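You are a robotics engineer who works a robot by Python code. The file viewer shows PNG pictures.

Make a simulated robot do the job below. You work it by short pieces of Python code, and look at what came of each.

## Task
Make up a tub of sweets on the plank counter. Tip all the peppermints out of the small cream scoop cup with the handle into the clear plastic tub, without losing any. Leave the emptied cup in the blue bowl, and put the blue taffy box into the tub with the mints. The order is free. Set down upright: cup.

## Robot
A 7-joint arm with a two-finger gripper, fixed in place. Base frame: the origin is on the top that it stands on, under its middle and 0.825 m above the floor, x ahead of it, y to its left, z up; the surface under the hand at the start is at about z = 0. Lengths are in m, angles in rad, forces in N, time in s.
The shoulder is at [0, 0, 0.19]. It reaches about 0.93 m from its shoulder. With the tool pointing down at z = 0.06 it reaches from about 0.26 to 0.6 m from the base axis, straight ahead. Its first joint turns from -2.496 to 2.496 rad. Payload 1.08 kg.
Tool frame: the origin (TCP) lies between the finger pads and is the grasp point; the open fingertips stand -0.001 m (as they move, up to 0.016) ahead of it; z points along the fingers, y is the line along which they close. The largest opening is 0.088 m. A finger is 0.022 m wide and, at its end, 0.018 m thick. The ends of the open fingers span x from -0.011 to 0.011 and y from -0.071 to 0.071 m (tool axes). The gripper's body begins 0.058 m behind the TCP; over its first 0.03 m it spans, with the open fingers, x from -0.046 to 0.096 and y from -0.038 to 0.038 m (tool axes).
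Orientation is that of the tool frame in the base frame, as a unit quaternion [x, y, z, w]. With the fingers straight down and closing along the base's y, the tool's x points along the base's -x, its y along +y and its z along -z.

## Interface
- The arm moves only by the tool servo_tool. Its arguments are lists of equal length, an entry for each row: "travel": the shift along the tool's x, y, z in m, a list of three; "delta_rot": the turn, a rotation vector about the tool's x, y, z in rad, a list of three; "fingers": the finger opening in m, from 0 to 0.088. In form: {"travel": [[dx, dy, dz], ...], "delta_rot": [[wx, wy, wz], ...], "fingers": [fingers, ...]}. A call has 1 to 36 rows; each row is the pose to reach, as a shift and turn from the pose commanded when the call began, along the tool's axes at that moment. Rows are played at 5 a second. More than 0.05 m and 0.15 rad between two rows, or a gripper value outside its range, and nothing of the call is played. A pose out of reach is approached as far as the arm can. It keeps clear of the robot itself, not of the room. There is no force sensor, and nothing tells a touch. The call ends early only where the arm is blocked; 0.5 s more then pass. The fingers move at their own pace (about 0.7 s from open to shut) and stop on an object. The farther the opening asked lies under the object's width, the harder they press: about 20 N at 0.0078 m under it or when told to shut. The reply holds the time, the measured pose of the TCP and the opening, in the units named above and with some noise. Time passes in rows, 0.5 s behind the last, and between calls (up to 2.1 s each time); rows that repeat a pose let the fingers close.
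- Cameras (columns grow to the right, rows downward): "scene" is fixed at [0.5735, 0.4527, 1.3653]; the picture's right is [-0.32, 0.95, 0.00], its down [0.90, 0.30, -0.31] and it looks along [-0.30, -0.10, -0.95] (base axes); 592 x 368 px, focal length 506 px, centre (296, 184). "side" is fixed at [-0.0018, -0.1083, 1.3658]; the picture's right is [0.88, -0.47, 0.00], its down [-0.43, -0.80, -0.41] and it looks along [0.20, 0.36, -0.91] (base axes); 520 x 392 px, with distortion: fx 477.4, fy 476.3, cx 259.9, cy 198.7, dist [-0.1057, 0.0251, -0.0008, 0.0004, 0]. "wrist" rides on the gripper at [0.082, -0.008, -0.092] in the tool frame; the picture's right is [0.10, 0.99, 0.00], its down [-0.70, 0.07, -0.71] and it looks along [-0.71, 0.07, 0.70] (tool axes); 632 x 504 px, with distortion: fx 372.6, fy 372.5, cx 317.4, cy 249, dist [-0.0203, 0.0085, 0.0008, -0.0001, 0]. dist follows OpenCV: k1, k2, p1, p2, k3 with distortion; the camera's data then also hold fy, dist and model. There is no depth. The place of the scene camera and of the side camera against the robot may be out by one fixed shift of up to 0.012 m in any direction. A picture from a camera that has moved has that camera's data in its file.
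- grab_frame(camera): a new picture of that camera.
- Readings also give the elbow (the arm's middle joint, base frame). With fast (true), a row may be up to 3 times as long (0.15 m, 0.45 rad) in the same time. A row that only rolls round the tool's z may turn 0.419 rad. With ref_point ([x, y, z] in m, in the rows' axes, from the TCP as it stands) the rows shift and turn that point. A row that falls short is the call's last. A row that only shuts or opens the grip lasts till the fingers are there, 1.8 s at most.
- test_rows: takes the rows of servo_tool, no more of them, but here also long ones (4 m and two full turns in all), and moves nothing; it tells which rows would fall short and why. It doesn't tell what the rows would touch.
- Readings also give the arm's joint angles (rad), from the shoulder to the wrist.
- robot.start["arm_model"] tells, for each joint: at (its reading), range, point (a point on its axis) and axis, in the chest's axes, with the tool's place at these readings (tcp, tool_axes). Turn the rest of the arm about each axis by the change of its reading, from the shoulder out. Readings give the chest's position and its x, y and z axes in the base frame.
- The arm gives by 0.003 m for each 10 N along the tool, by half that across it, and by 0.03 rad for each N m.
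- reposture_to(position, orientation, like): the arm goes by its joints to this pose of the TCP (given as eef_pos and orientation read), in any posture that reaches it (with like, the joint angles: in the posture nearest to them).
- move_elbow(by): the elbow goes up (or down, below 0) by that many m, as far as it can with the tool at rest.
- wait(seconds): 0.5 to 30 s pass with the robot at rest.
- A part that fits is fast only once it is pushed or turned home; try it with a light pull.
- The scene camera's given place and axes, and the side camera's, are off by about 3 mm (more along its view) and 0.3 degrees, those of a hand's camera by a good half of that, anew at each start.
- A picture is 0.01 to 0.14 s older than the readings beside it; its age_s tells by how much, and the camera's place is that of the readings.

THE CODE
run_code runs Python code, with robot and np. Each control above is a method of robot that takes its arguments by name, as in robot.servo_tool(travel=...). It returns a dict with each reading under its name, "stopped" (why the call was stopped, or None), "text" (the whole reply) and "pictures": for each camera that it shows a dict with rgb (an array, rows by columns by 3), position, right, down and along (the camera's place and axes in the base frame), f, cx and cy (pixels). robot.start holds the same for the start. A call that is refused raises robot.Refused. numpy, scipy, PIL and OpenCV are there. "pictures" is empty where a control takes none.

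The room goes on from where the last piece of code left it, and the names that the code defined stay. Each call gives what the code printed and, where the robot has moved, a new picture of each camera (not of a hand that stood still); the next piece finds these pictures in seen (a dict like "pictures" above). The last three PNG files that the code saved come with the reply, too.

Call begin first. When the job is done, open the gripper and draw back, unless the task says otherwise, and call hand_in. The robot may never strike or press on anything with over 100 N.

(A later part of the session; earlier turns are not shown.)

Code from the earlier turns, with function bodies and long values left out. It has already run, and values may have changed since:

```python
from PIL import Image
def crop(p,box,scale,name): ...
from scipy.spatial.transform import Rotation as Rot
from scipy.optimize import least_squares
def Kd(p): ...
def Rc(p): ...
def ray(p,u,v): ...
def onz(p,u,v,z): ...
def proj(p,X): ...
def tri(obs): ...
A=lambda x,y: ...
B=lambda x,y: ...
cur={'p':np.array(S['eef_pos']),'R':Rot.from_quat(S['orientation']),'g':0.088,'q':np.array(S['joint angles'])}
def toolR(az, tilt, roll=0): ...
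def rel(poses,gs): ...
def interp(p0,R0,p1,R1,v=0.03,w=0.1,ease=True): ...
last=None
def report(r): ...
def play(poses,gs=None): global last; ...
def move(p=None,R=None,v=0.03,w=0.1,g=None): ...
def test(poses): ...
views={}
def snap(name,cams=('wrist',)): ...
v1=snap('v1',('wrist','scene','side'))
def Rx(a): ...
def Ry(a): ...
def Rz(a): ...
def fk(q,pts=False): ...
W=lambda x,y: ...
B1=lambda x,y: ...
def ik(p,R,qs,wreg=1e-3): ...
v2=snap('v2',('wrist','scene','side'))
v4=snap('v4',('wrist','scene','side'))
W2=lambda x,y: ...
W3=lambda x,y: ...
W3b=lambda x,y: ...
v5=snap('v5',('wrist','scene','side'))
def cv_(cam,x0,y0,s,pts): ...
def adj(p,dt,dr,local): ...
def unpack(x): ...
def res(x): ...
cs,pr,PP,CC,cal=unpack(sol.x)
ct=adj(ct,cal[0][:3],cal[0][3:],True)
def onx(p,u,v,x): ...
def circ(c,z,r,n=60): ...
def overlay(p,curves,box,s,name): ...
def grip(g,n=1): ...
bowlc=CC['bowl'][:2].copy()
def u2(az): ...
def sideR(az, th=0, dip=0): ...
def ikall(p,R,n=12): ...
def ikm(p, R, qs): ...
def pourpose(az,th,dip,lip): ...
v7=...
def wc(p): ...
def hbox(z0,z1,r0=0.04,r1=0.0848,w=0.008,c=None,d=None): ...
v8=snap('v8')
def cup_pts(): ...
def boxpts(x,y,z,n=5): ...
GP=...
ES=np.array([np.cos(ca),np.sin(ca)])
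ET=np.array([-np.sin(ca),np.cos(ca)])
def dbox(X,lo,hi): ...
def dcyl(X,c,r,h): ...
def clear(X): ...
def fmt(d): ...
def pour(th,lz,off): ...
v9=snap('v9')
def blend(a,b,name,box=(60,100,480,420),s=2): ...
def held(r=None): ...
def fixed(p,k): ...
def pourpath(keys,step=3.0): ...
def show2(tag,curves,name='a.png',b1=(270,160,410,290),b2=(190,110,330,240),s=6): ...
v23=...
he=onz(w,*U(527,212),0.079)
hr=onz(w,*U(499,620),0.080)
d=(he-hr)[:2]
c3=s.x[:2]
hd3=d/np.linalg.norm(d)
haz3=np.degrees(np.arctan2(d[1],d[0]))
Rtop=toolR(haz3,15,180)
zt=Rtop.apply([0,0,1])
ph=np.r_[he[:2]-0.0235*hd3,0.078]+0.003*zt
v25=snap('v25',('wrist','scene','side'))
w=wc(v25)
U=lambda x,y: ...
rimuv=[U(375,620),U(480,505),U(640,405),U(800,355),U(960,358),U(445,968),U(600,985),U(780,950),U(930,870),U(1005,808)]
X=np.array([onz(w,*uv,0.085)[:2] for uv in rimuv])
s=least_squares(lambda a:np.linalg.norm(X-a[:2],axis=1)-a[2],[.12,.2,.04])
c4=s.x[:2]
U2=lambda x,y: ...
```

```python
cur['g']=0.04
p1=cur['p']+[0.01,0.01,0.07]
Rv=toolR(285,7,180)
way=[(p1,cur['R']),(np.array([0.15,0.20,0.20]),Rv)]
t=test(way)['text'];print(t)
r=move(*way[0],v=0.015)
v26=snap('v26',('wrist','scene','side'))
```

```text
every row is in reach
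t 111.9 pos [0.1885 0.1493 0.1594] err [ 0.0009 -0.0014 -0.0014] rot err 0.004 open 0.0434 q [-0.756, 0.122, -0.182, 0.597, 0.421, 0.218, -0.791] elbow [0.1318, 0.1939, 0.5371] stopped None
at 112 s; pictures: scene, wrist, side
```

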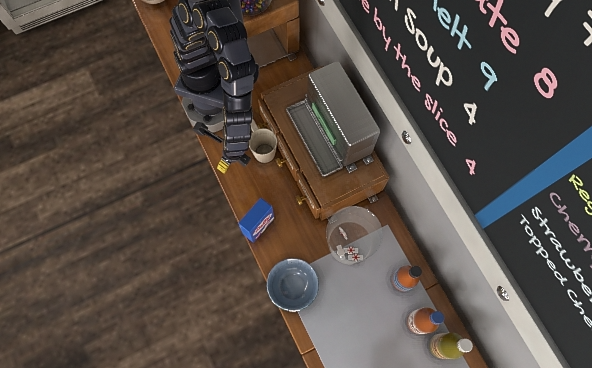

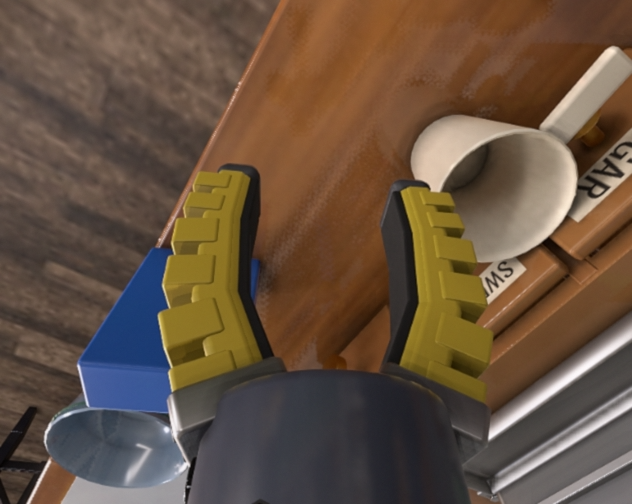

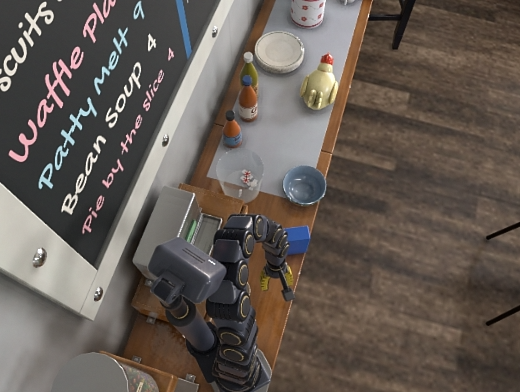

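```python
w=wc(v26)
he=onz(w,624,53,0.079);hr=onz(w,553,134,0.08);d=(he-hr)[:2];print(he,hr,np.degrees(np.arctan2(d[1],d[0])))
st=lambda X:np.array([X[:2]@ES,X[:2]@ET,X[2]])
print('knob sweetener',st(tri([(wc(v7),362,38),(wc(v8),287,38),(wc(v9),286,58),(wc(v23),588,90),(wc(v2),67,174)])[0]))
print('knob',st(tri([(wc(v2),141,43),(wc(v1),167,63),(cs['sc'],175+730/7-.5,70+652/7-.5)])[0]))
print('knob',st(tri([(wc(v2),67,174),(wc(v1),119,151),(cs['sc'],175+600/7-.5,70+405/7-.5)])[0]))
def rimR(phi,tau):
    x=u2(phi-90);z=-np.cos(np.radians(tau))*np.array([0,0,1.])-np.sin(np.radians(tau))*u2(phi)
    return Rot.from_matrix(np.c_[x,np.cross(z,x),z])
for phi in (-10,5,15,30,45):
    for tau in (7,12,17):
        p=np.r_[c4,0.07]+0.0365*u2(phi)
        print(phi,tau,ikm(p,rimR(phi,tau),cur['q']),test([(p+[0,0,.09],rimR(phi,tau)),(p,rimR(phi,tau))])['text'][:70])
crop(v26,(390,30,632,290),4,'a.png')
```

```text
[0.0357 0.1357 0.079 ] [0.0657 0.1676 0.08  ] -133.24903331015352
knob sweetener [0.1472 0.0921 0.0552]
knob [0.2707 0.0914 0.0523]
knob [0.1537 0.0906 0.0608]
-10 7 (np.float64(0.0101), array([-0.872,  0.214,  0.006,  0.646,  1.407,  0.032, -1.944])) would fall short: row 1, 2 (row 1: joint 4 at its end (1 is at the sho
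-10 12 (np.float64(0.003), array([-0.803,  0.217,  0.014,  0.646,  1.322,  0.051, -1.939])) would fall short: row 1, 2 (row 1: joint 4 at its end (1 is at the sho
-10 17 (np.float64(0.0), array([-0.734,  0.227,  0.121,  0.637,  0.161,  0.038, -0.958])) every row is in reach
5 7 (np.float64(0.0014), array([-0.907,  0.213,  0.051,  0.646,  0.228,  0.004, -1.036])) would fall short: row 2 (row 2: joint 4 at its end (1 is at the should
5 12 (np.float64(0.0), array([-0.855,  0.221,  0.086,  0.631, -0.055,  0.038, -0.844])) every row is in reach
5 17 (np.float64(0.0), array([-0.817,  0.233,  0.124,  0.612, -0.113,  0.077, -0.866])) every row is in reach
15 7 (np.float64(0.0), array([-0.94 ,  0.215,  0.052,  0.639, -0.285,  0.014, -0.666])) every row is in reach
15 12 (np.float64(0.0), array([-0.901,  0.225,  0.09 ,  0.619, -0.203,  0.057, -0.829])) every row is in reach
15 17 (np.float64(0.0), array([-0.878,  0.237,  0.158,  0.597, -0.377,  0.104, -0.756])) every row is in reach
30 7 (np.float64(0.0), array([-0.996,  0.218,  0.055,  0.627, -0.411,  0.032, -0.749])) every row is in reach
30 12 (np.float64(0.0), array([-0.976,  0.229,  0.114,  0.604, -0.453,  0.084, -0.796])) every row is in reach
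30 17 (np.float64(0.0), array([-0.978,  0.241,  0.203,  0.58 , -0.603,  0.142, -0.754])) every row is in reach
45 7 (np.float64(0.0), array([-1.055,  0.22 ,  0.062,  0.619, -0.554,  0.047, -0.818])) every row is in reach
45 12 (np.float64(0.0), array([-1.055,  0.231,  0.142,  0.594, -0.649,  0.108, -0.819])) every row is in reach
45 17 (np.float64(0.0), array([-1.074,  0.243,  0.217,  0.568, -0.682,  0.167, -0.867])) every row is in reach
at 112 s; pictures: scene, wrist, side, a.png
```

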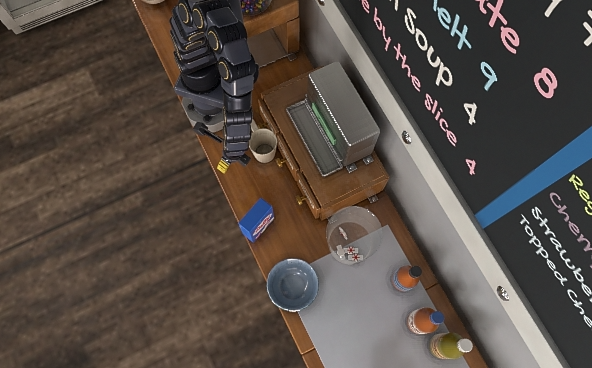

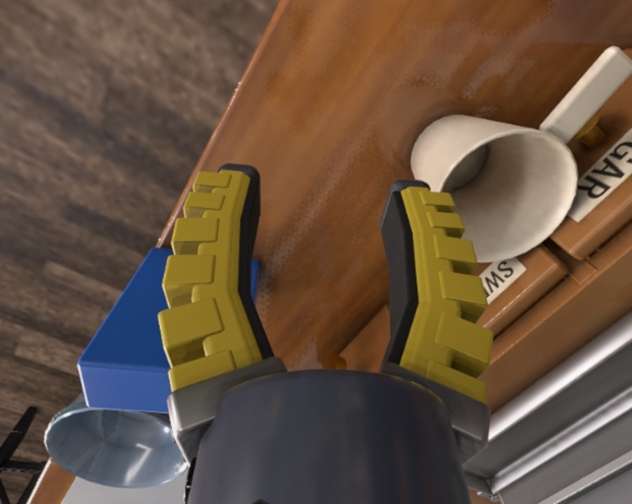

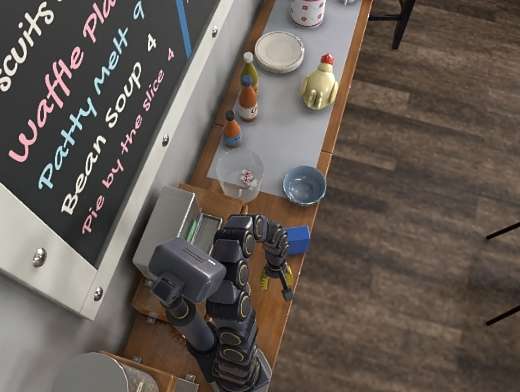

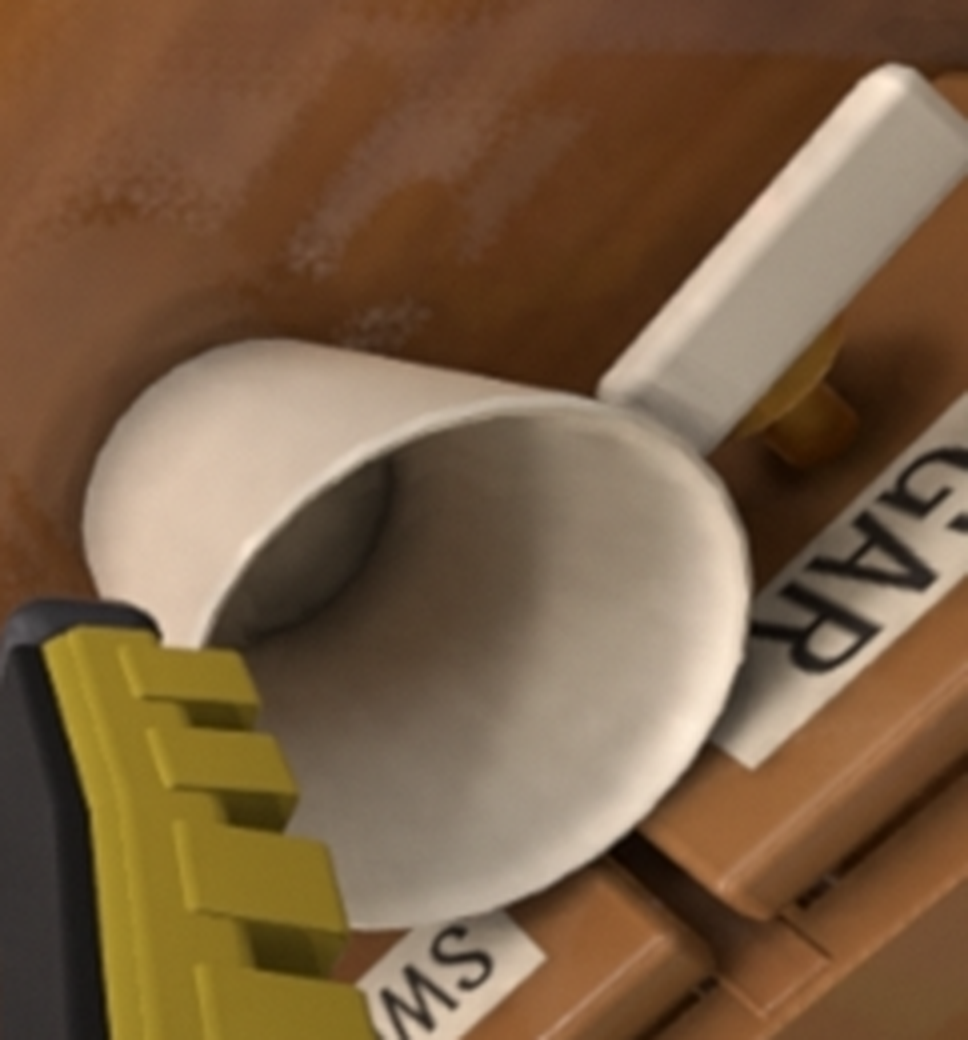

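```python
PHI,TAU=25,10
Rr=rimR(PHI,TAU);zr=Rr.apply([0,0,1])
pr_=np.r_[c4,0.068]+0.0365*u2(PHI)
way=[(pr_-0.085*zr,Rr),(pr_,Rr)]
t=test(way)['text'];print(t)
def cabclear(X):
    s_=np.c_[X[:,:2]@ES,X[:,:2]@ET,X[:,2]];return dbox(s_,np.array([0.08,.112,0]),np.array([.455,.34,.125])).min()
print(cabclear(pr_+Rr.apply(GP)),fmt(clear(pr_+Rr.apply(GP))))
grip(0.03,2)
r=move(*way[0],v=0.015,w=0.06)
v27=snap('v27',('wrist','scene','side'))
overlay(wc(v27),[circ(c4,.085,.04),circ(c4,0,.03)],(150,40,500,340),3,'a.png')
```

```text
every row is in reach
0.006577843098920402 cab 0 box 84 straw 102
t 112.9 pos [0.1885 0.1493 0.1593] err [ 0.0009 -0.0014 -0.0015] rot err 0.004 open 0.0323 q [-0.756, 0.122, -0.182, 0.597, 0.421, 0.218, -0.791] elbow [0.1304, 0.19, 0.5345] stopped None
t 117.1 pos [0.139  0.2191 0.1527] err [0.0005 0.0005 0.001 ] rot err 0.005 open 0.0323 q [-0.934, 0.129, 0.009, 0.599, 0.134, 0.171, -1.203] elbow [0.1424, 0.1865, 0.5376] stopped None
at 117 s; pictures: scene, wrist, side, a.png
```

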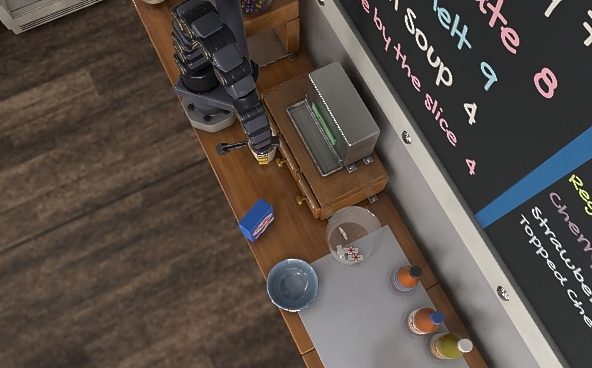

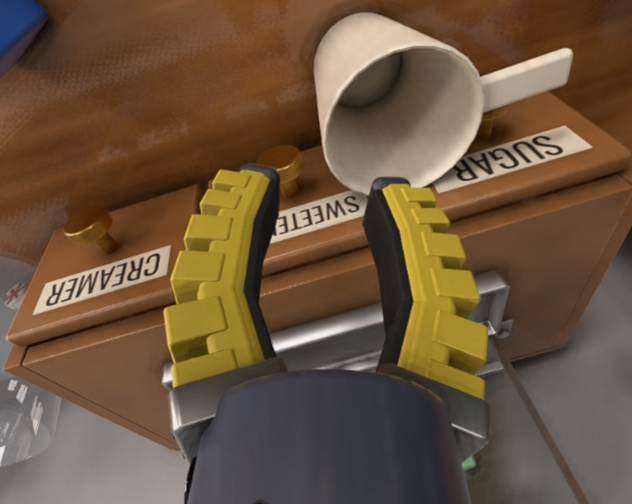

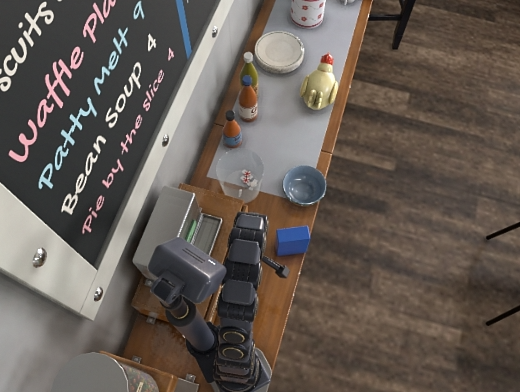

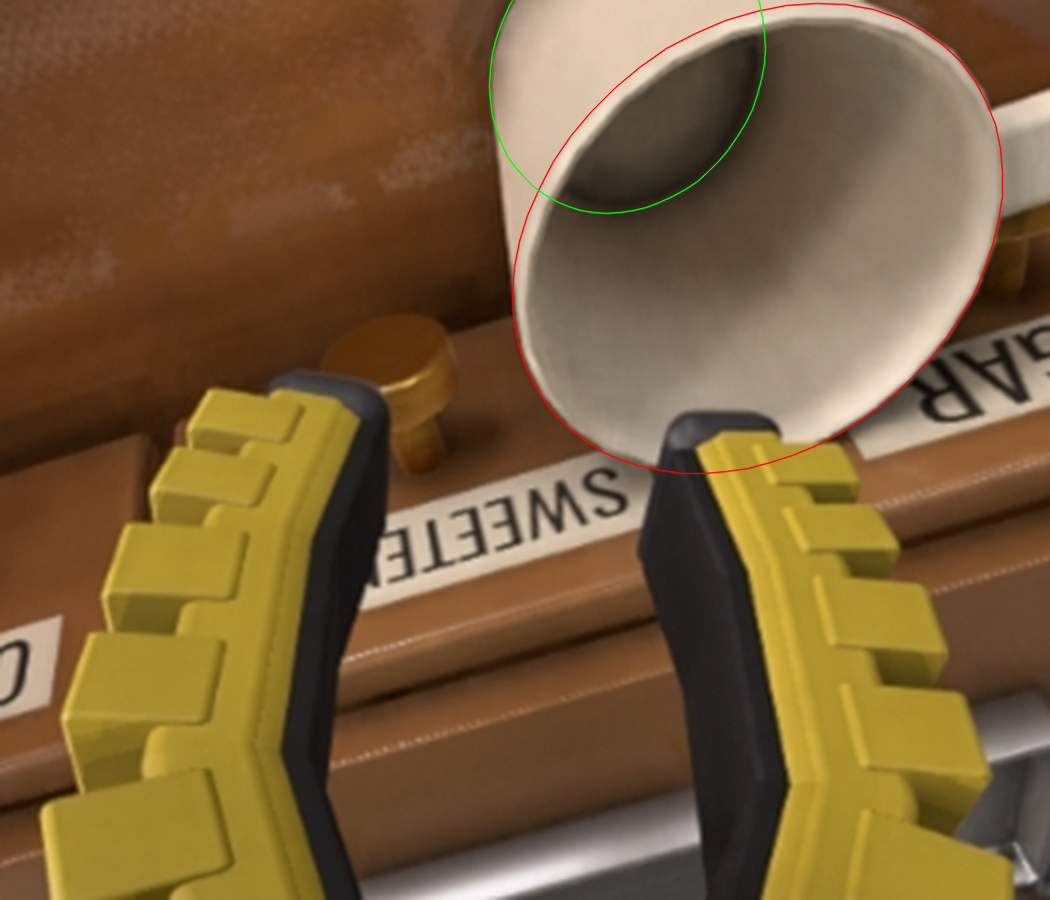

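```python
def toolbox(r,x,y,z):
    p=np.array(r['eef_pos']);R=Rot.from_quat(r['orientation'])
    return [p+R.apply(np.array([[x[0],y[0],k],[x[1],y[0],k],[x[1],y[1],k],[x[0],y[1],k],[x[0],y[0],k]])) for k in z]
overlay(fixed(views['v27_scene'],'sc'),toolbox(last,(-.046,.096),(-.038,.038),(-.058,-.088)),(205,105,305,185),10,'a.png')
# drawer front top edge
print(st(tri([(wc(v27),8,338),(wc(v5),346,80),(wc(v4),430,143)])[0]),tri([(wc(v27),8,338),(wc(v5),346,80),(wc(v4),430,143)])[1])
r=move(pr_-0.045*zr,Rr,v=0.01)
v28=snap('v28',('wrist','scene','side'))
```

```text
[0.4375 0.097  0.1054] [array([-12.3, -13.9]), array([  3.2, -14.9]), array([14.4, 12.1])]
t 118.8 pos [0.1314 0.2149 0.1124] err [-0.0008 -0.0008  0.0001] rot err 0.004 open 0.0323 q [-0.946, 0.173, 0.023, 0.613, 0.126, 0.11, -1.203] elbow [0.1546, 0.2076, 0.5032] stopped None
at 119 s; pictures: scene, wrist, side, a.png
```

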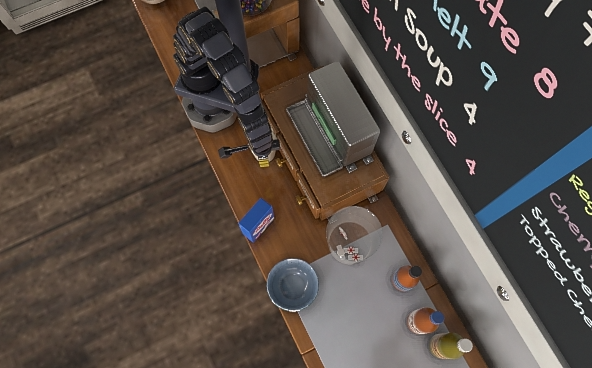

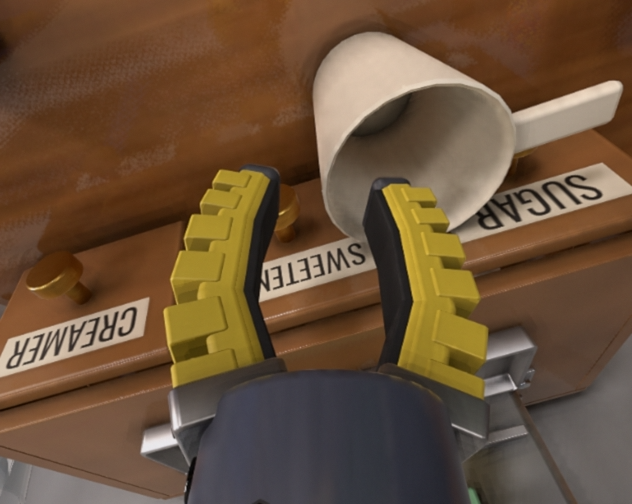

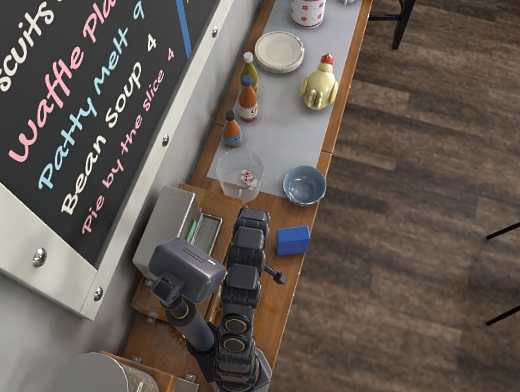

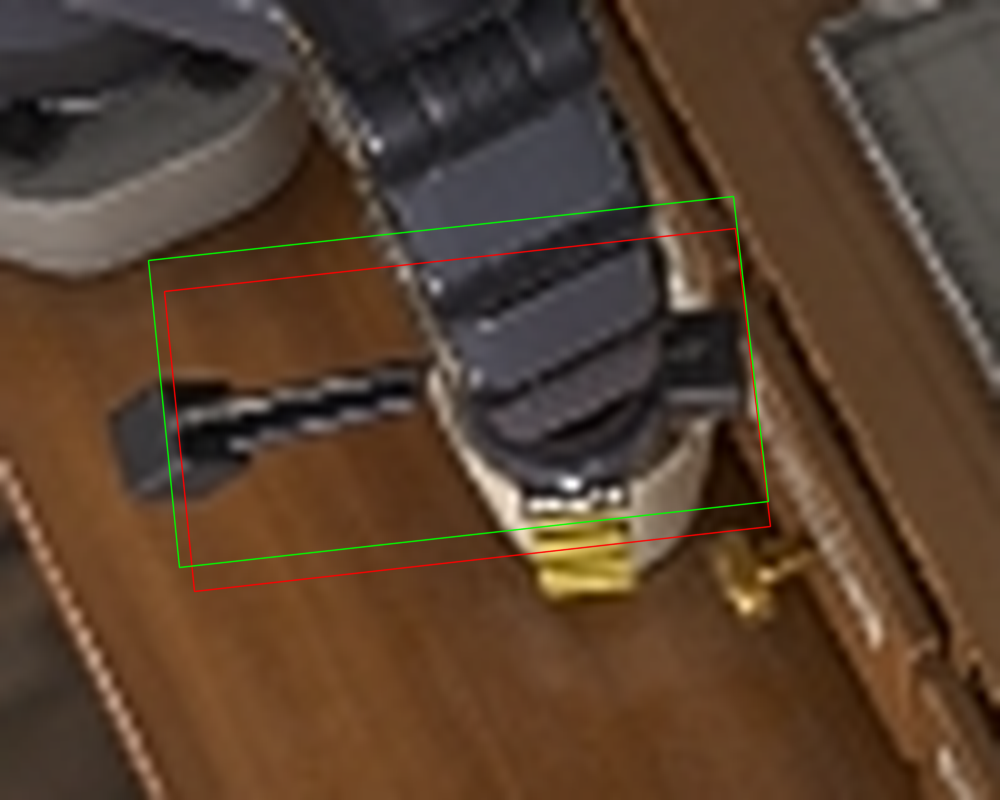

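```python
def stepto(p,R=None,step=0.007,tag='s',tol=0.003):
    R=cur['R'] if R is None else R;p0=cur['p'].copy();n=int(np.ceil(np.linalg.norm(p-p0)/step));ims=[]
    o0=last['opening']
    for i in range(1,n+1):
        r=play([(p0+(p-p0)*(i-.5)/n,R),(p0+(p-p0)*i/n,R)])
        ims.append(snap(tag+str(i))['rgb'])
        if np.linalg.norm(np.array(r['eef_pos'])-cur['p'])>tol or abs(r['opening']-o0)>0.001:
            print('DEVIATION');break
    return ims
def sheet(ims,name='a.png',box=(150,20,560,340),cols=3):
    ims=[i[box[1]:box[3],box[0]:box[2]] for i in ims]
    while len(ims)%cols: ims.append(np.zeros_like(ims[0]))
    Image.fromarray(np.vstack([np.hstack(ims[i:i+cols]) for i in range(0,len(ims),cols)])).save(name)
ims=stepto(pr_-0.017*zr);sheet(ims,cols=2)
```

```text
t 119.6 pos [0.1307 0.2161 0.1049] err [-0.0004  0.0009 -0.0005] rot err 0.004 open 0.0323 q [-0.948, 0.182, 0.026, 0.614, 0.122, 0.099, -1.204] elbow [0.1584, 0.2098, 0.497] stopped None
t 120.3 pos [0.1296 0.2148 0.097 ] err [-0.0004  0.0001 -0.0015] rot err 0.004 open 0.0323 q [-0.951, 0.188, 0.028, 0.616, 0.12, 0.089, -1.204] elbow [0.1584, 0.211, 0.4919] stopped None
t 121.0 pos [0.1278 0.2148 0.0915] err [-0.0011  0.0006 -0.0001] rot err 0.004 open 0.0323 q [-0.955, 0.197, 0.031, 0.616, 0.119, 0.079, -1.204] elbow [0.1605, 0.2121, 0.4874] stopped None
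t 121.7 pos [0.1277 0.2129 0.0846] err [-0.0001 -0.0007 -0.0001] rot err 0.004 open 0.0323 q [-0.953, 0.206, 0.033, 0.618, 0.115, 0.068, -1.206] elbow [0.1671, 0.2188, 0.4788] stopped None
at 122 s; pictures: scene, wrist, side, a.png
```

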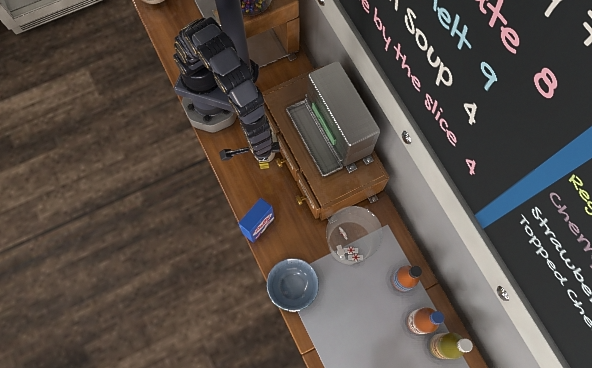

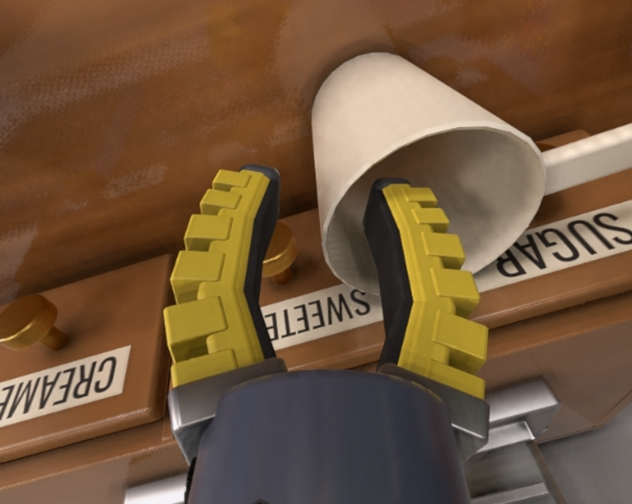

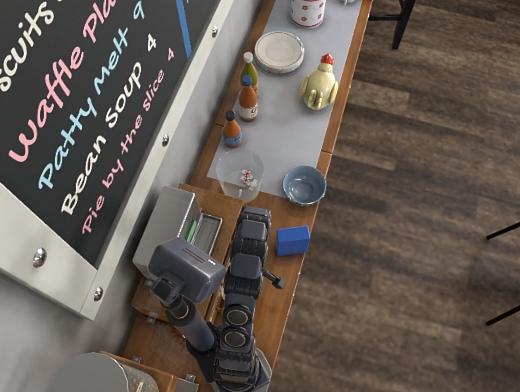

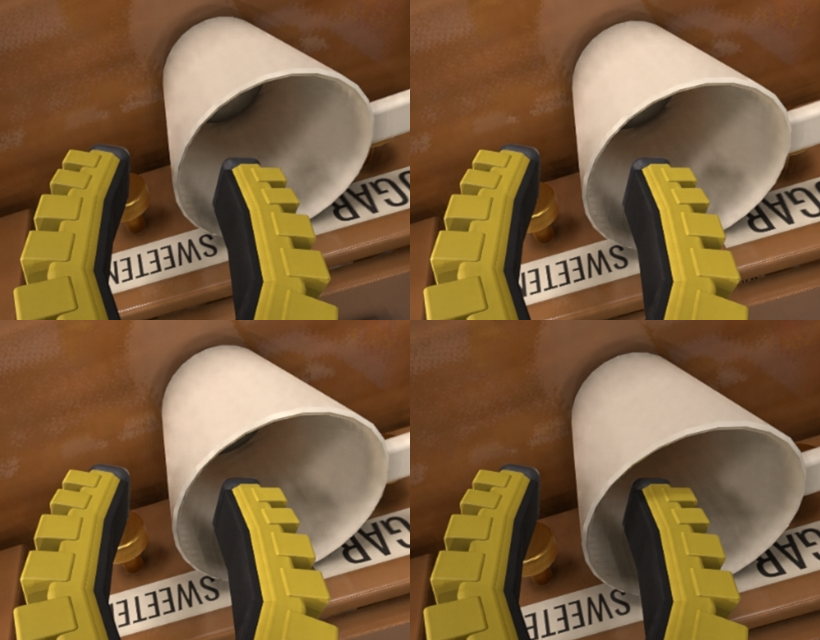

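```python
ims=stepto(pr_-0.0007*u2(PHI),tag='t')
grip(0.016,2);ims.append(snap('t16')['rgb'])
sheet(ims,cols=2)
```

```text
t 122.6 pos [0.127  0.2124 0.0792] err [ 0.0003 -0.0007  0.    ] rot err 0.004 open 0.0323 q [-0.955, 0.211, 0.037, 0.618, 0.113, 0.061, -1.206] elbow [0.1666, 0.2187, 0.474] stopped None
t 123.5 pos [0.1254 0.2129 0.0726] err [-0.0002  0.0003 -0.001 ] rot err 0.004 open 0.0323 q [-0.96, 0.22, 0.038, 0.618, 0.113, 0.052, -1.204] elbow [0.169, 0.218, 0.4658] stopped None
t 124.1 pos [0.1233 0.2131 0.0673] err [-0.0012  0.001  -0.0007] rot err 0.004 open 0.0323 q [-0.962, 0.225, 0.04, 0.62, 0.11, 0.047, -1.204] elbow [0.1681, 0.2245, 0.4616] stopped None
t 124.9 pos [0.1232 0.213  0.0673] err [-0.0013  0.0009 -0.0007] rot err 0.004 open 0.0181 q [-0.962, 0.225, 0.04, 0.62, 0.11, 0.047, -1.204] elbow [0.1681, 0.2245, 0.4616] stopped None
at 125 s; pictures: scene, wrist, side, a.png
```

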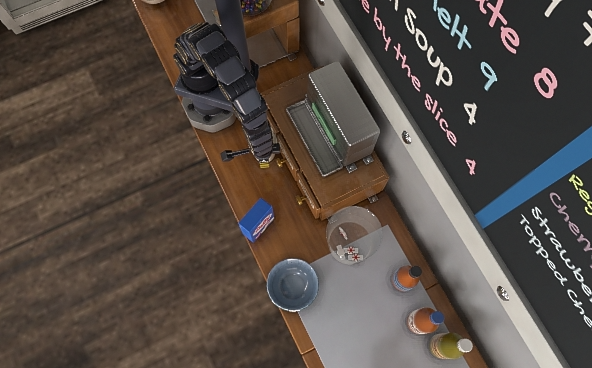

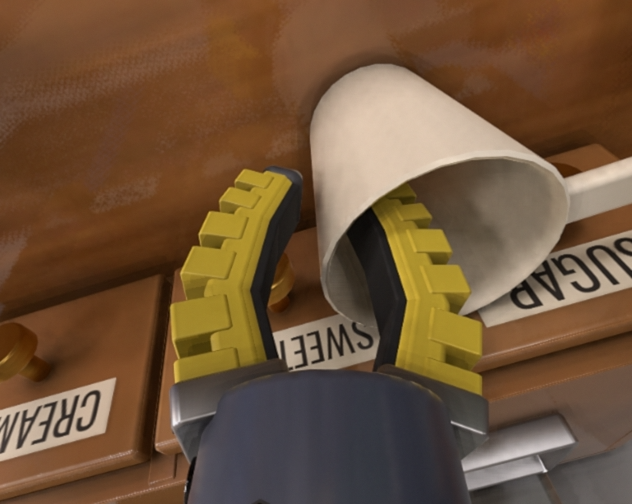

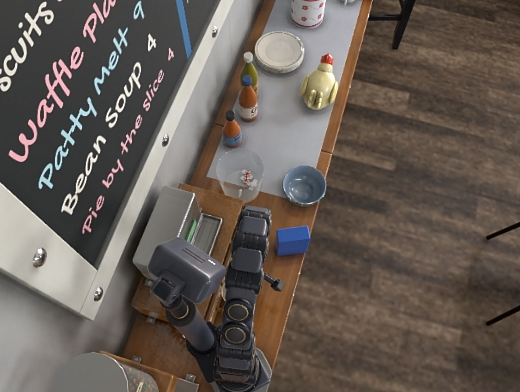

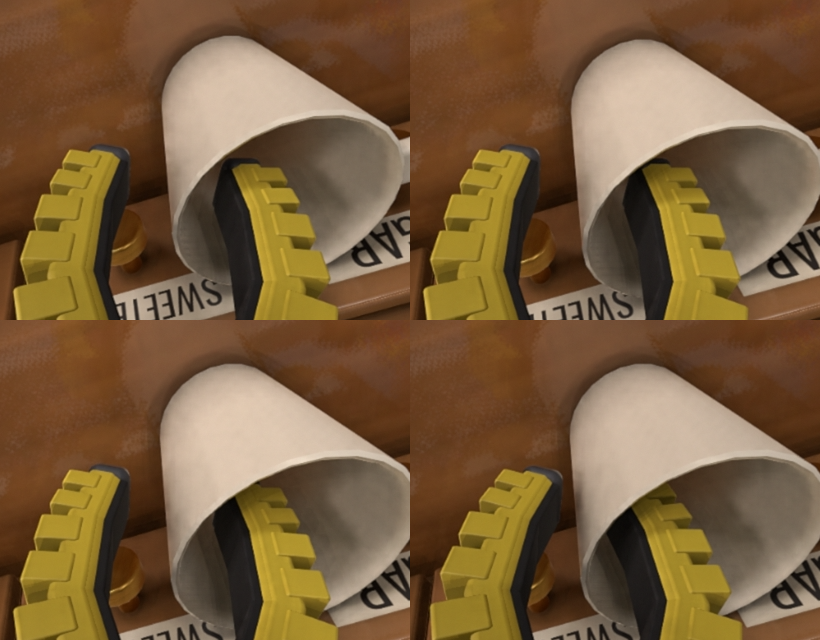

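```python
play([(cur['p'],cur['R'])]*4,[0.011,0.007,0.003,0.0]); grip(0.0,2)
v29=snap('v29');r29=last;p29=cur['p'].copy()
r=move(cur['p']+[0,0,0.012]+0.005*u2(-45),v=0.004)
v30=snap('v30',('wrist','scene','side'))
blend(v29,v30,'a.png',box=(160,20,632,380),s=2)
```

```text
t 127.1 pos [0.1238 0.2122 0.0691] err [-0.0007  0.0001  0.0011] rot err 0.004 open 0.0001 q [-0.96, 0.225, 0.04, 0.62, 0.112, 0.047, -1.204] elbow [0.1687, 0.2247, 0.4635] stopped None
t 127.6 pos [0.1239 0.2122 0.0691] err [-0.0006  0.0001  0.0011] rot err 0.004 open 0.0001 q [-0.96, 0.225, 0.04, 0.62, 0.11, 0.047, -1.204] elbow [0.1687, 0.2247, 0.4635] stopped None
t 129.1 pos [0.1267 0.2089 0.0791] err [-0.0014  0.0003 -0.0009] rot err 0.004 open 0.0001 q [-0.942, 0.209, 0.037, 0.621, 0.103, 0.059, -1.208] elbow [0.1674, 0.2172, 0.4705] stopped None
at 129 s; pictures: scene, wrist, side, a.png
```

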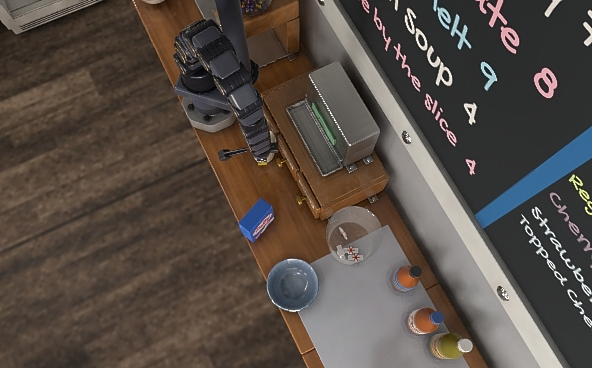

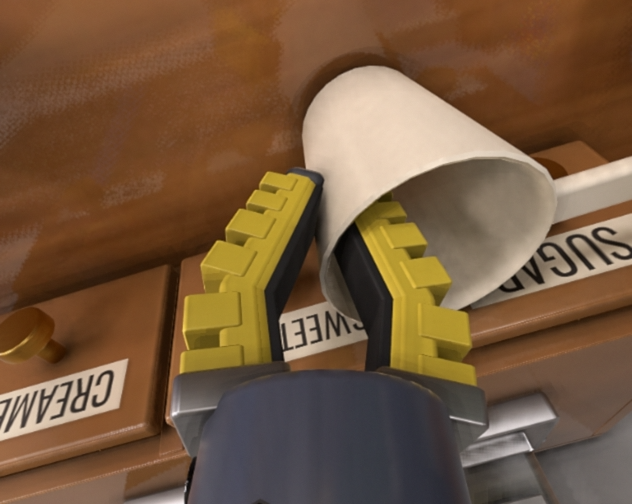

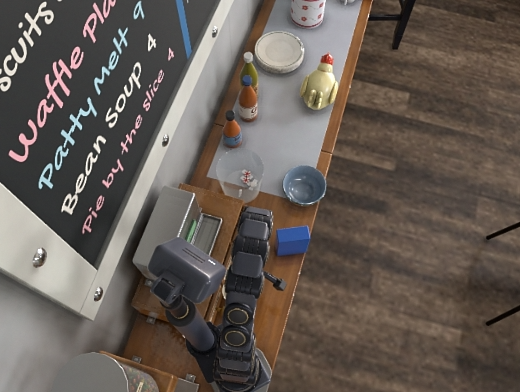

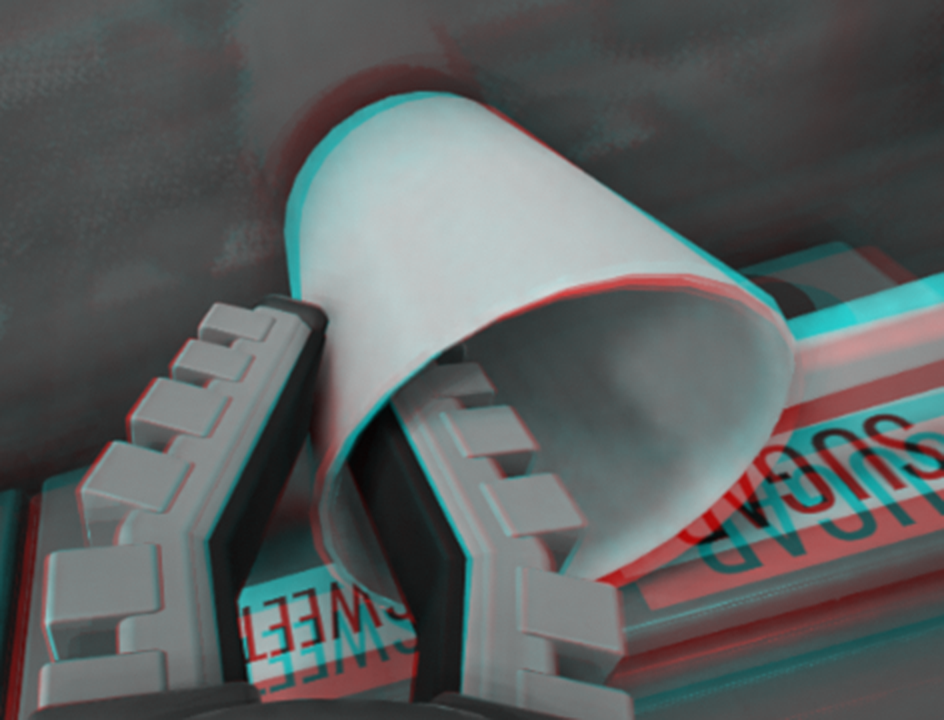

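```python
r=move(cur['p']+[0,0,0.006]+0.05*u2(-30),v=0.01)
v31=snap('v31')
r=robot.wait(seconds=5);report(r)
v32=snap('v32',('wrist','scene','side'))
blend(v31,v32,'a.png',box=(160,20,632,380),s=2)
crop(v32,(280,40,632,340),3,'b.png')
```

```text
t 130.9 pos [0.1711 0.1831 0.0836] err [-0.0003 -0.0005 -0.0024] rot err 0.004 open 0.0001 q [-0.771, 0.206, 0.028, 0.609, 0.019, 0.082, -1.286] elbow [0.203, 0.1853, 0.4794] stopped None
t 135.9 pos [0.1708 0.183  0.0836] err [-0.0006 -0.0006 -0.0024] rot err 0.004 open 0.0001 q [-0.771, 0.206, 0.028, 0.609, 0.019, 0.082, -1.285] elbow [0.203, 0.1853, 0.4794] stopped None
at 136 s; pictures: scene, wrist, side, a.png, b.png
```

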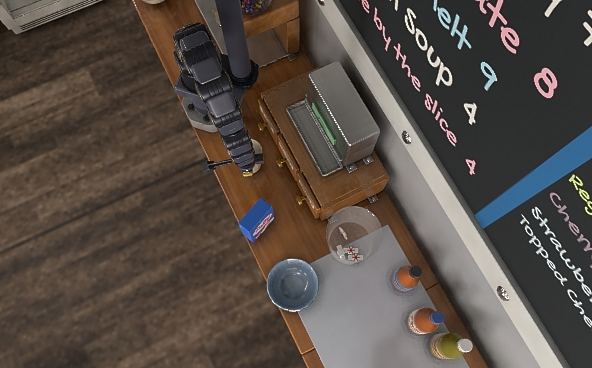

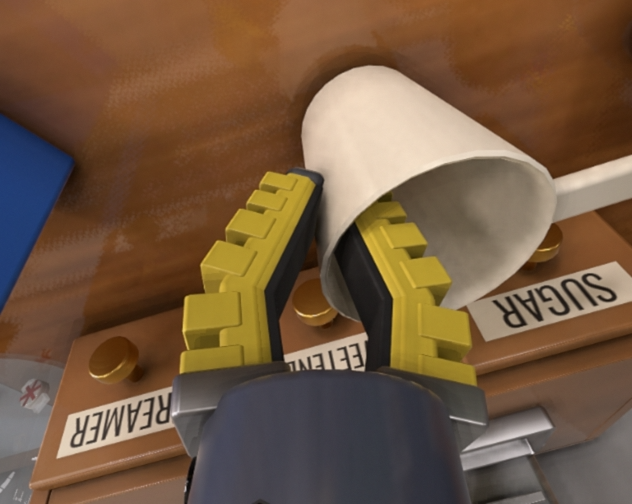

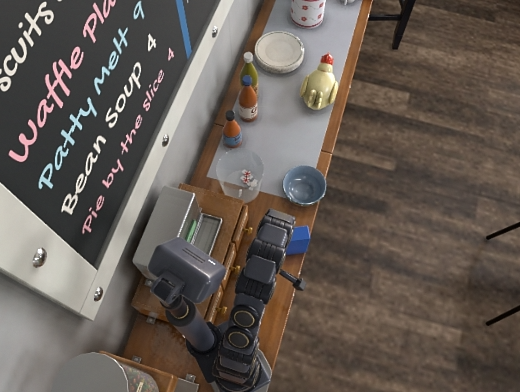

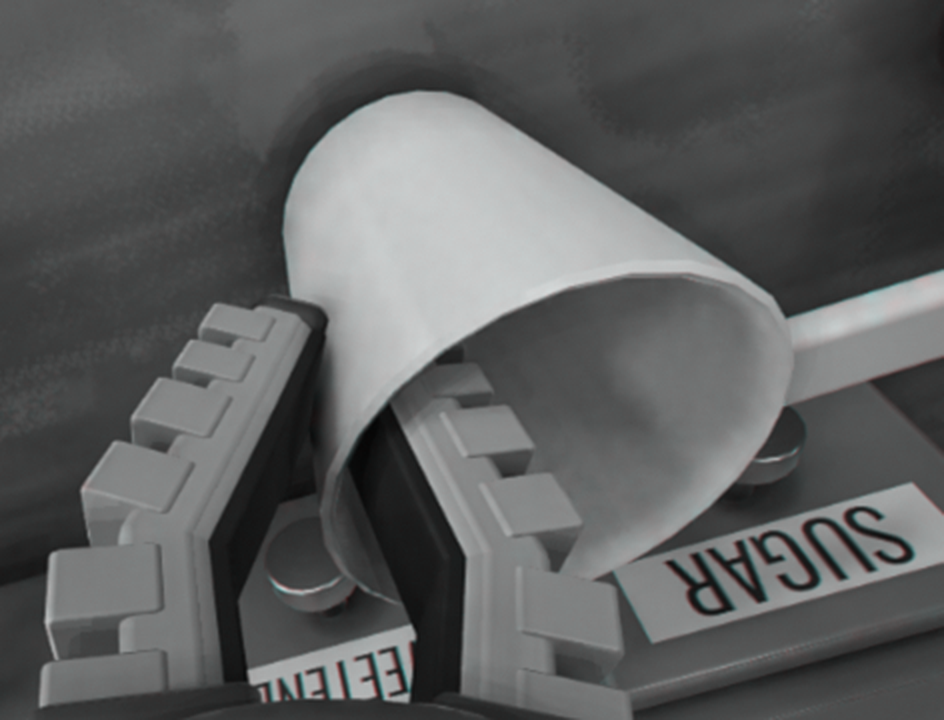

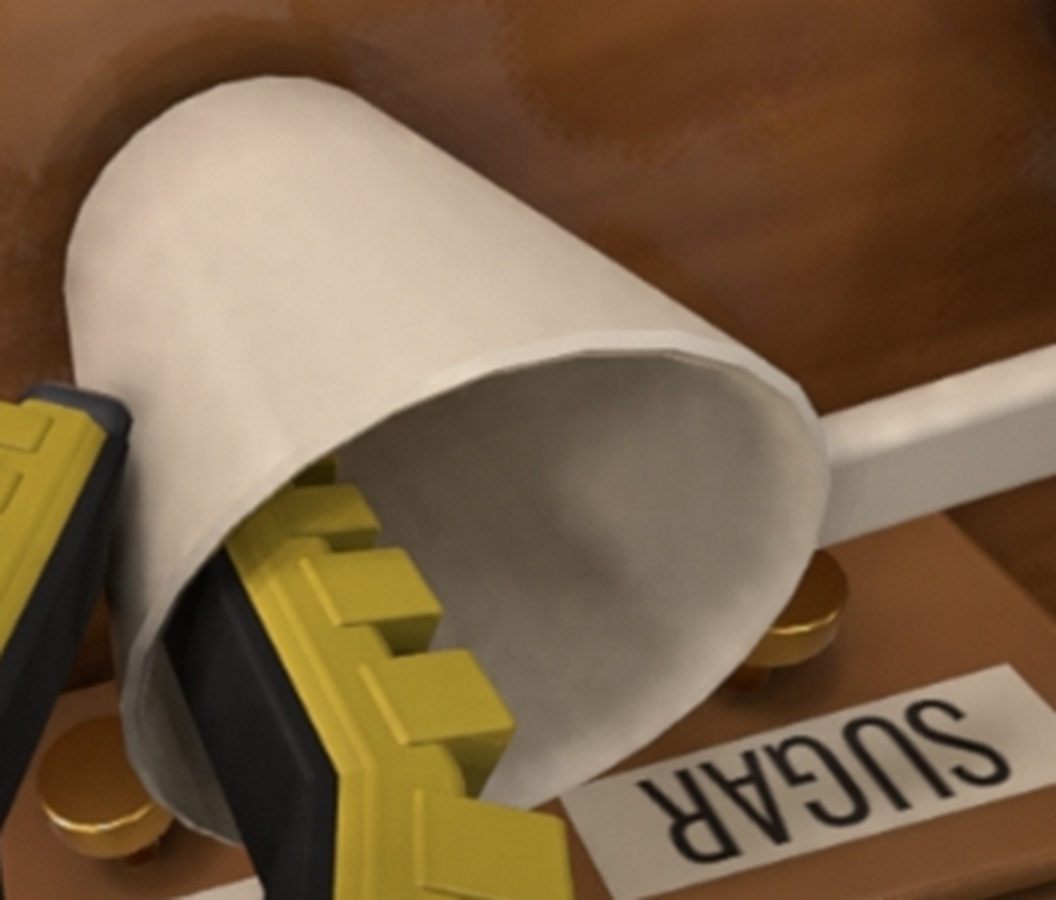

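```python
def fitcup(pic_tool,rimuv,baseuv,x0):
    def f(x):
        R=Rot.from_rotvec([x[3],x[4],0])
        out=[]
        for uvs,h,rr in((rimuv,0.085,0.0395),(baseuv,0.0,0.0297)):
            cc=proj(pic_tool,x[:3]+R.apply(circ([0,0],-h,rr,720)))
            for uv in uvs:
                dd=np.linalg.norm(cc-uv,axis=1);i=np.argmin(dd);tg=cc[(i+1)%719]-cc[i-1];tg/=np.linalg.norm(tg);e=uv-cc[i]
                out.append(e[0]*tg[1]-e[1]*tg[0])
        return np.array(out)
    s=least_squares(f,x0,x_scale=[.001]*3+[.02]*2);return s
U=lambda x,y:np.array([280+x/3-.5,40+y/3-.5])
rimuv=[U(*a) for a in[(122,720),(135,780),(200,833),(580,785),(700,705),(790,600),(830,480),(800,392),(700,338),(600,332),(480,362),(350,425),(240,515),(160,610)]]
baseuv=[U(*a) for a in[(66,260),(85,200),(130,140),(200,92),(275,75),(335,87)]]
Rm=Rot.from_quat(r29['orientation']);b0=Rm.inv().apply(np.r_[c4,0]-np.array(r29['eef_pos']));print(b0,Rm.inv().apply([0,0,1]))
s=fitcup(ct,rimuv,baseuv,np.r_[b0,0.1,0]);print(s.x,np.round(s.fun,1))
cb_t=s.x[:3];cu_t=Rot.from_rotvec([s.x[3],s.x[4],0]).apply([0,0,-1])
print('axis in base',cur['R'].apply(cu_t),'base centre',np.array(r['eef_pos'])+cur['R'].apply(cb_t))
def levelR(phi):
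    R=rimR(phi,TAU);a=R.apply(cu_t);ax=np.cross(a,[0,0,1]);return Rot.from_rotvec(ax/np.linalg.norm(ax)*np.arcsin(np.linalg.norm(ax)))*R
for phi in (25,0,-20,-45,-60,90,115):
    R=levelR(phi);o=[]
    for z in (0.005,0.075,0.15):
        p=np.r_[bowlc,z]-R.apply(cb_t);o.append(ikm(p,R,np.array([-.75,.5,0,.08,0,.45,np.radians(-phi-45)])))
    print(phi,o)
```

```text
[0.0003 0.023  0.0741] [-0.0003  0.1702 -0.9854]
[-0.0043  0.0187  0.0735  0.2252  0.0023] [ 1.1  1.6 -0.7 -0.1  0.6 -0.2 -0.8 -0.5  0.5  1.5  0.5 -0.3 -2.  -0.8 -0.7 -0.5 -0.4  0.3  0.6  0.1]
axis in base [-0.0469 -0.0193  0.9987] base centre [0.1407 0.1737 0.0144]
25 [(np.float64(0.04), array([-0.7  ,  0.599,  0.004, -0.101,  0.064,  0.606, -1.296])), (np.float64(0.0406), array([-0.7  ,  0.557,  0.004, -0.102,  0.067,  0.648, -1.289])), (np.float64(0.0474), array([-0.699,  0.51 ,  0.005, -0.097,  0.07 ,  0.681, -1.281]))]
0 [(np.float64(0.0279), array([-0.653,  0.6  ,  0.008, -0.1  ,  0.145,  0.606, -0.897])), (np.float64(0.0284), array([-0.652,  0.558,  0.009, -0.101,  0.151,  0.648, -0.88 ])), (np.float64(0.0352), array([-0.651,  0.51 ,  0.01 , -0.096,  0.158,  0.681, -0.862]))]
-20 [(np.float64(0.0129), array([-0.624,  0.601,  0.011, -0.099,  0.196,  0.604, -0.575])), (np.float64(0.0133), array([-0.624,  0.558,  0.012, -0.099,  0.203,  0.647, -0.552])), (np.float64(0.02), array([-0.623,  0.51 ,  0.013, -0.095,  0.211,  0.681, -0.528]))]
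-45 [(np.float64(0.0), array([-0.588,  0.517, -0.002,  0.046,  0.223,  0.484, -0.224])), (np.float64(0.0), array([-0.577,  0.473, -0.009,  0.044,  0.224,  0.528, -0.192])), (np.float64(0.0001), array([-0.584,  0.463, -0.001, -0.018,  0.231,  0.62 , -0.137]))]
-60 [(np.float64(0.0), array([-0.581,  0.469, -0.009,  0.13 ,  0.244,  0.402, -0.011])), (np.float64(0.0), array([-0.565,  0.424, -0.02 ,  0.129,  0.242,  0.447,  0.025])), (np.float64(0.0), array([-0.559,  0.396, -0.021,  0.093,  0.24 ,  0.52 ,  0.074]))]
90 [(np.float64(0.0293), array([-0.833,  0.6  , -0.009, -0.1  , -0.157,  0.6  , -2.331])), (np.float64(0.0297), array([-0.833,  0.558, -0.01 , -0.1  , -0.163,  0.642, -2.349])), (np.float64(0.0364), array([-0.834,  0.513, -0.012, -0.1  , -0.171,  0.678, -2.37 ]))]
115 [(np.float64(0.0105), array([-0.868,  0.601, -0.012, -0.098, -0.212,  0.596, -2.731])), (np.float64(0.0108), array([-0.868,  0.558, -0.014, -0.098, -0.218,  0.639, -2.756])), (np.float64(0.0175), array([-0.868,  0.512, -0.015, -0.098, -0.227,  0.676, -2.783]))]
at 136 s; pictures: none, as the robot has not moved
```

```python
cb_t=np.array([-0.003,0.019,0.0745])
def cupat(b,phi):
    R=levelR(phi);return np.array(b)-R.apply(cb_t),R
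def cupW(p,R):
    b=p+R.apply(cb_t);return np.vstack([circ(b,b[2]+0.085*f,.03+.01*f,24) for f in np.linspace(0,1,6)])
way=[cupat([0.16,0.185,0.155],20),cupat([0.28,0.30,0.155],-30),cupat(np.r_[bowlc-0.03*ES,0.14],-60),cupat(np.r_[bowlc,0.065],-60),cupat(np.r_[bowlc,0.005],-60)]
t=test(way)['text'];print(t)
prev=(cur['p'],cur['R'])
for p,R in way:
    L=interp(*prev,p,R);prev=(p,R)
    cl=[clear(cupW(*a)) for a in L];gl=[clear(a[0]+a[1].apply(GP)) for a in L]
    print('cup',fmt({k:min(c_[k] for c_ in cl) for k in cl[0]}),'| grip',fmt({k:min(c_[k] for c_ in gl) for k in cl[0]}))
if t.startswith('every'):
    for p,R in way[:4]: r=move(p,R,v=0.02,w=0.07)
    v33=snap('v33',('wrist','scene','side'))
    blend(v32,v33,'b.png',box=(160,20,632,380),s=2)
    overlay(wc(v33),[circ(bowlc,.0564,.067),circ(bowlc,.005,.03)],(200,0,600,300),3,'a.png')
```

```text
every row is in reach
cup cab 32 box 91 straw 155 | grip cab 43 box 58 straw 155
cup box 32 cab 52 tub 111 | grip box 82 cab 114 tub 162
cup box 30 cab 58 bowl 83 | grip box 79 cab 119 bowl 134
cup bowl 8 tub 89 box 104 | grip bowl 58 box 77 tub 117
cup bowl 0 tub 87 box 119 | grip bowl 2 box 32 tub 116
t 138.6 pos [0.1937 0.1947 0.2235] err [-0.0004  0.0006  0.0001] rot err 0.005 open 0.0001 q [-0.716, 0.089, 0.0, 0.538, 0.101, 0.312, -1.274] elbow [0.1558, 0.1371, 0.5827] stopped None
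t 142.7 pos [0.3085 0.2805 0.2224] err [-0.0004  0.0008 -0.001 ] rot err 0.005 open 0.0001 q [-0.552, 0.202, -0.073, 0.38, 0.36, 0.375, -0.597] elbow [0.2278, 0.1726, 0.5504] stopped None
t 145.6 pos [0.424  0.3437 0.2081] err [-0.0006  0.     -0.0003] rot err 0.008 open 0.0001 q [-0.438, 0.347, -0.103, 0.178, 0.333, 0.456, 0.023] elbow [0.3048, 0.2008, 0.4814] stopped None
t 147.4 pos [0.4456 0.3643 0.1336] err [-0.0001 -0.0008  0.0002] rot err 0.008 open 0.0001 q [-0.435, 0.435, -0.112, 0.117, 0.286, 0.447, 0.058] elbow [0.333, 0.2132, 0.4063] stopped None
at 147 s; pictures: scene, wrist, side, b.png, a.png
```

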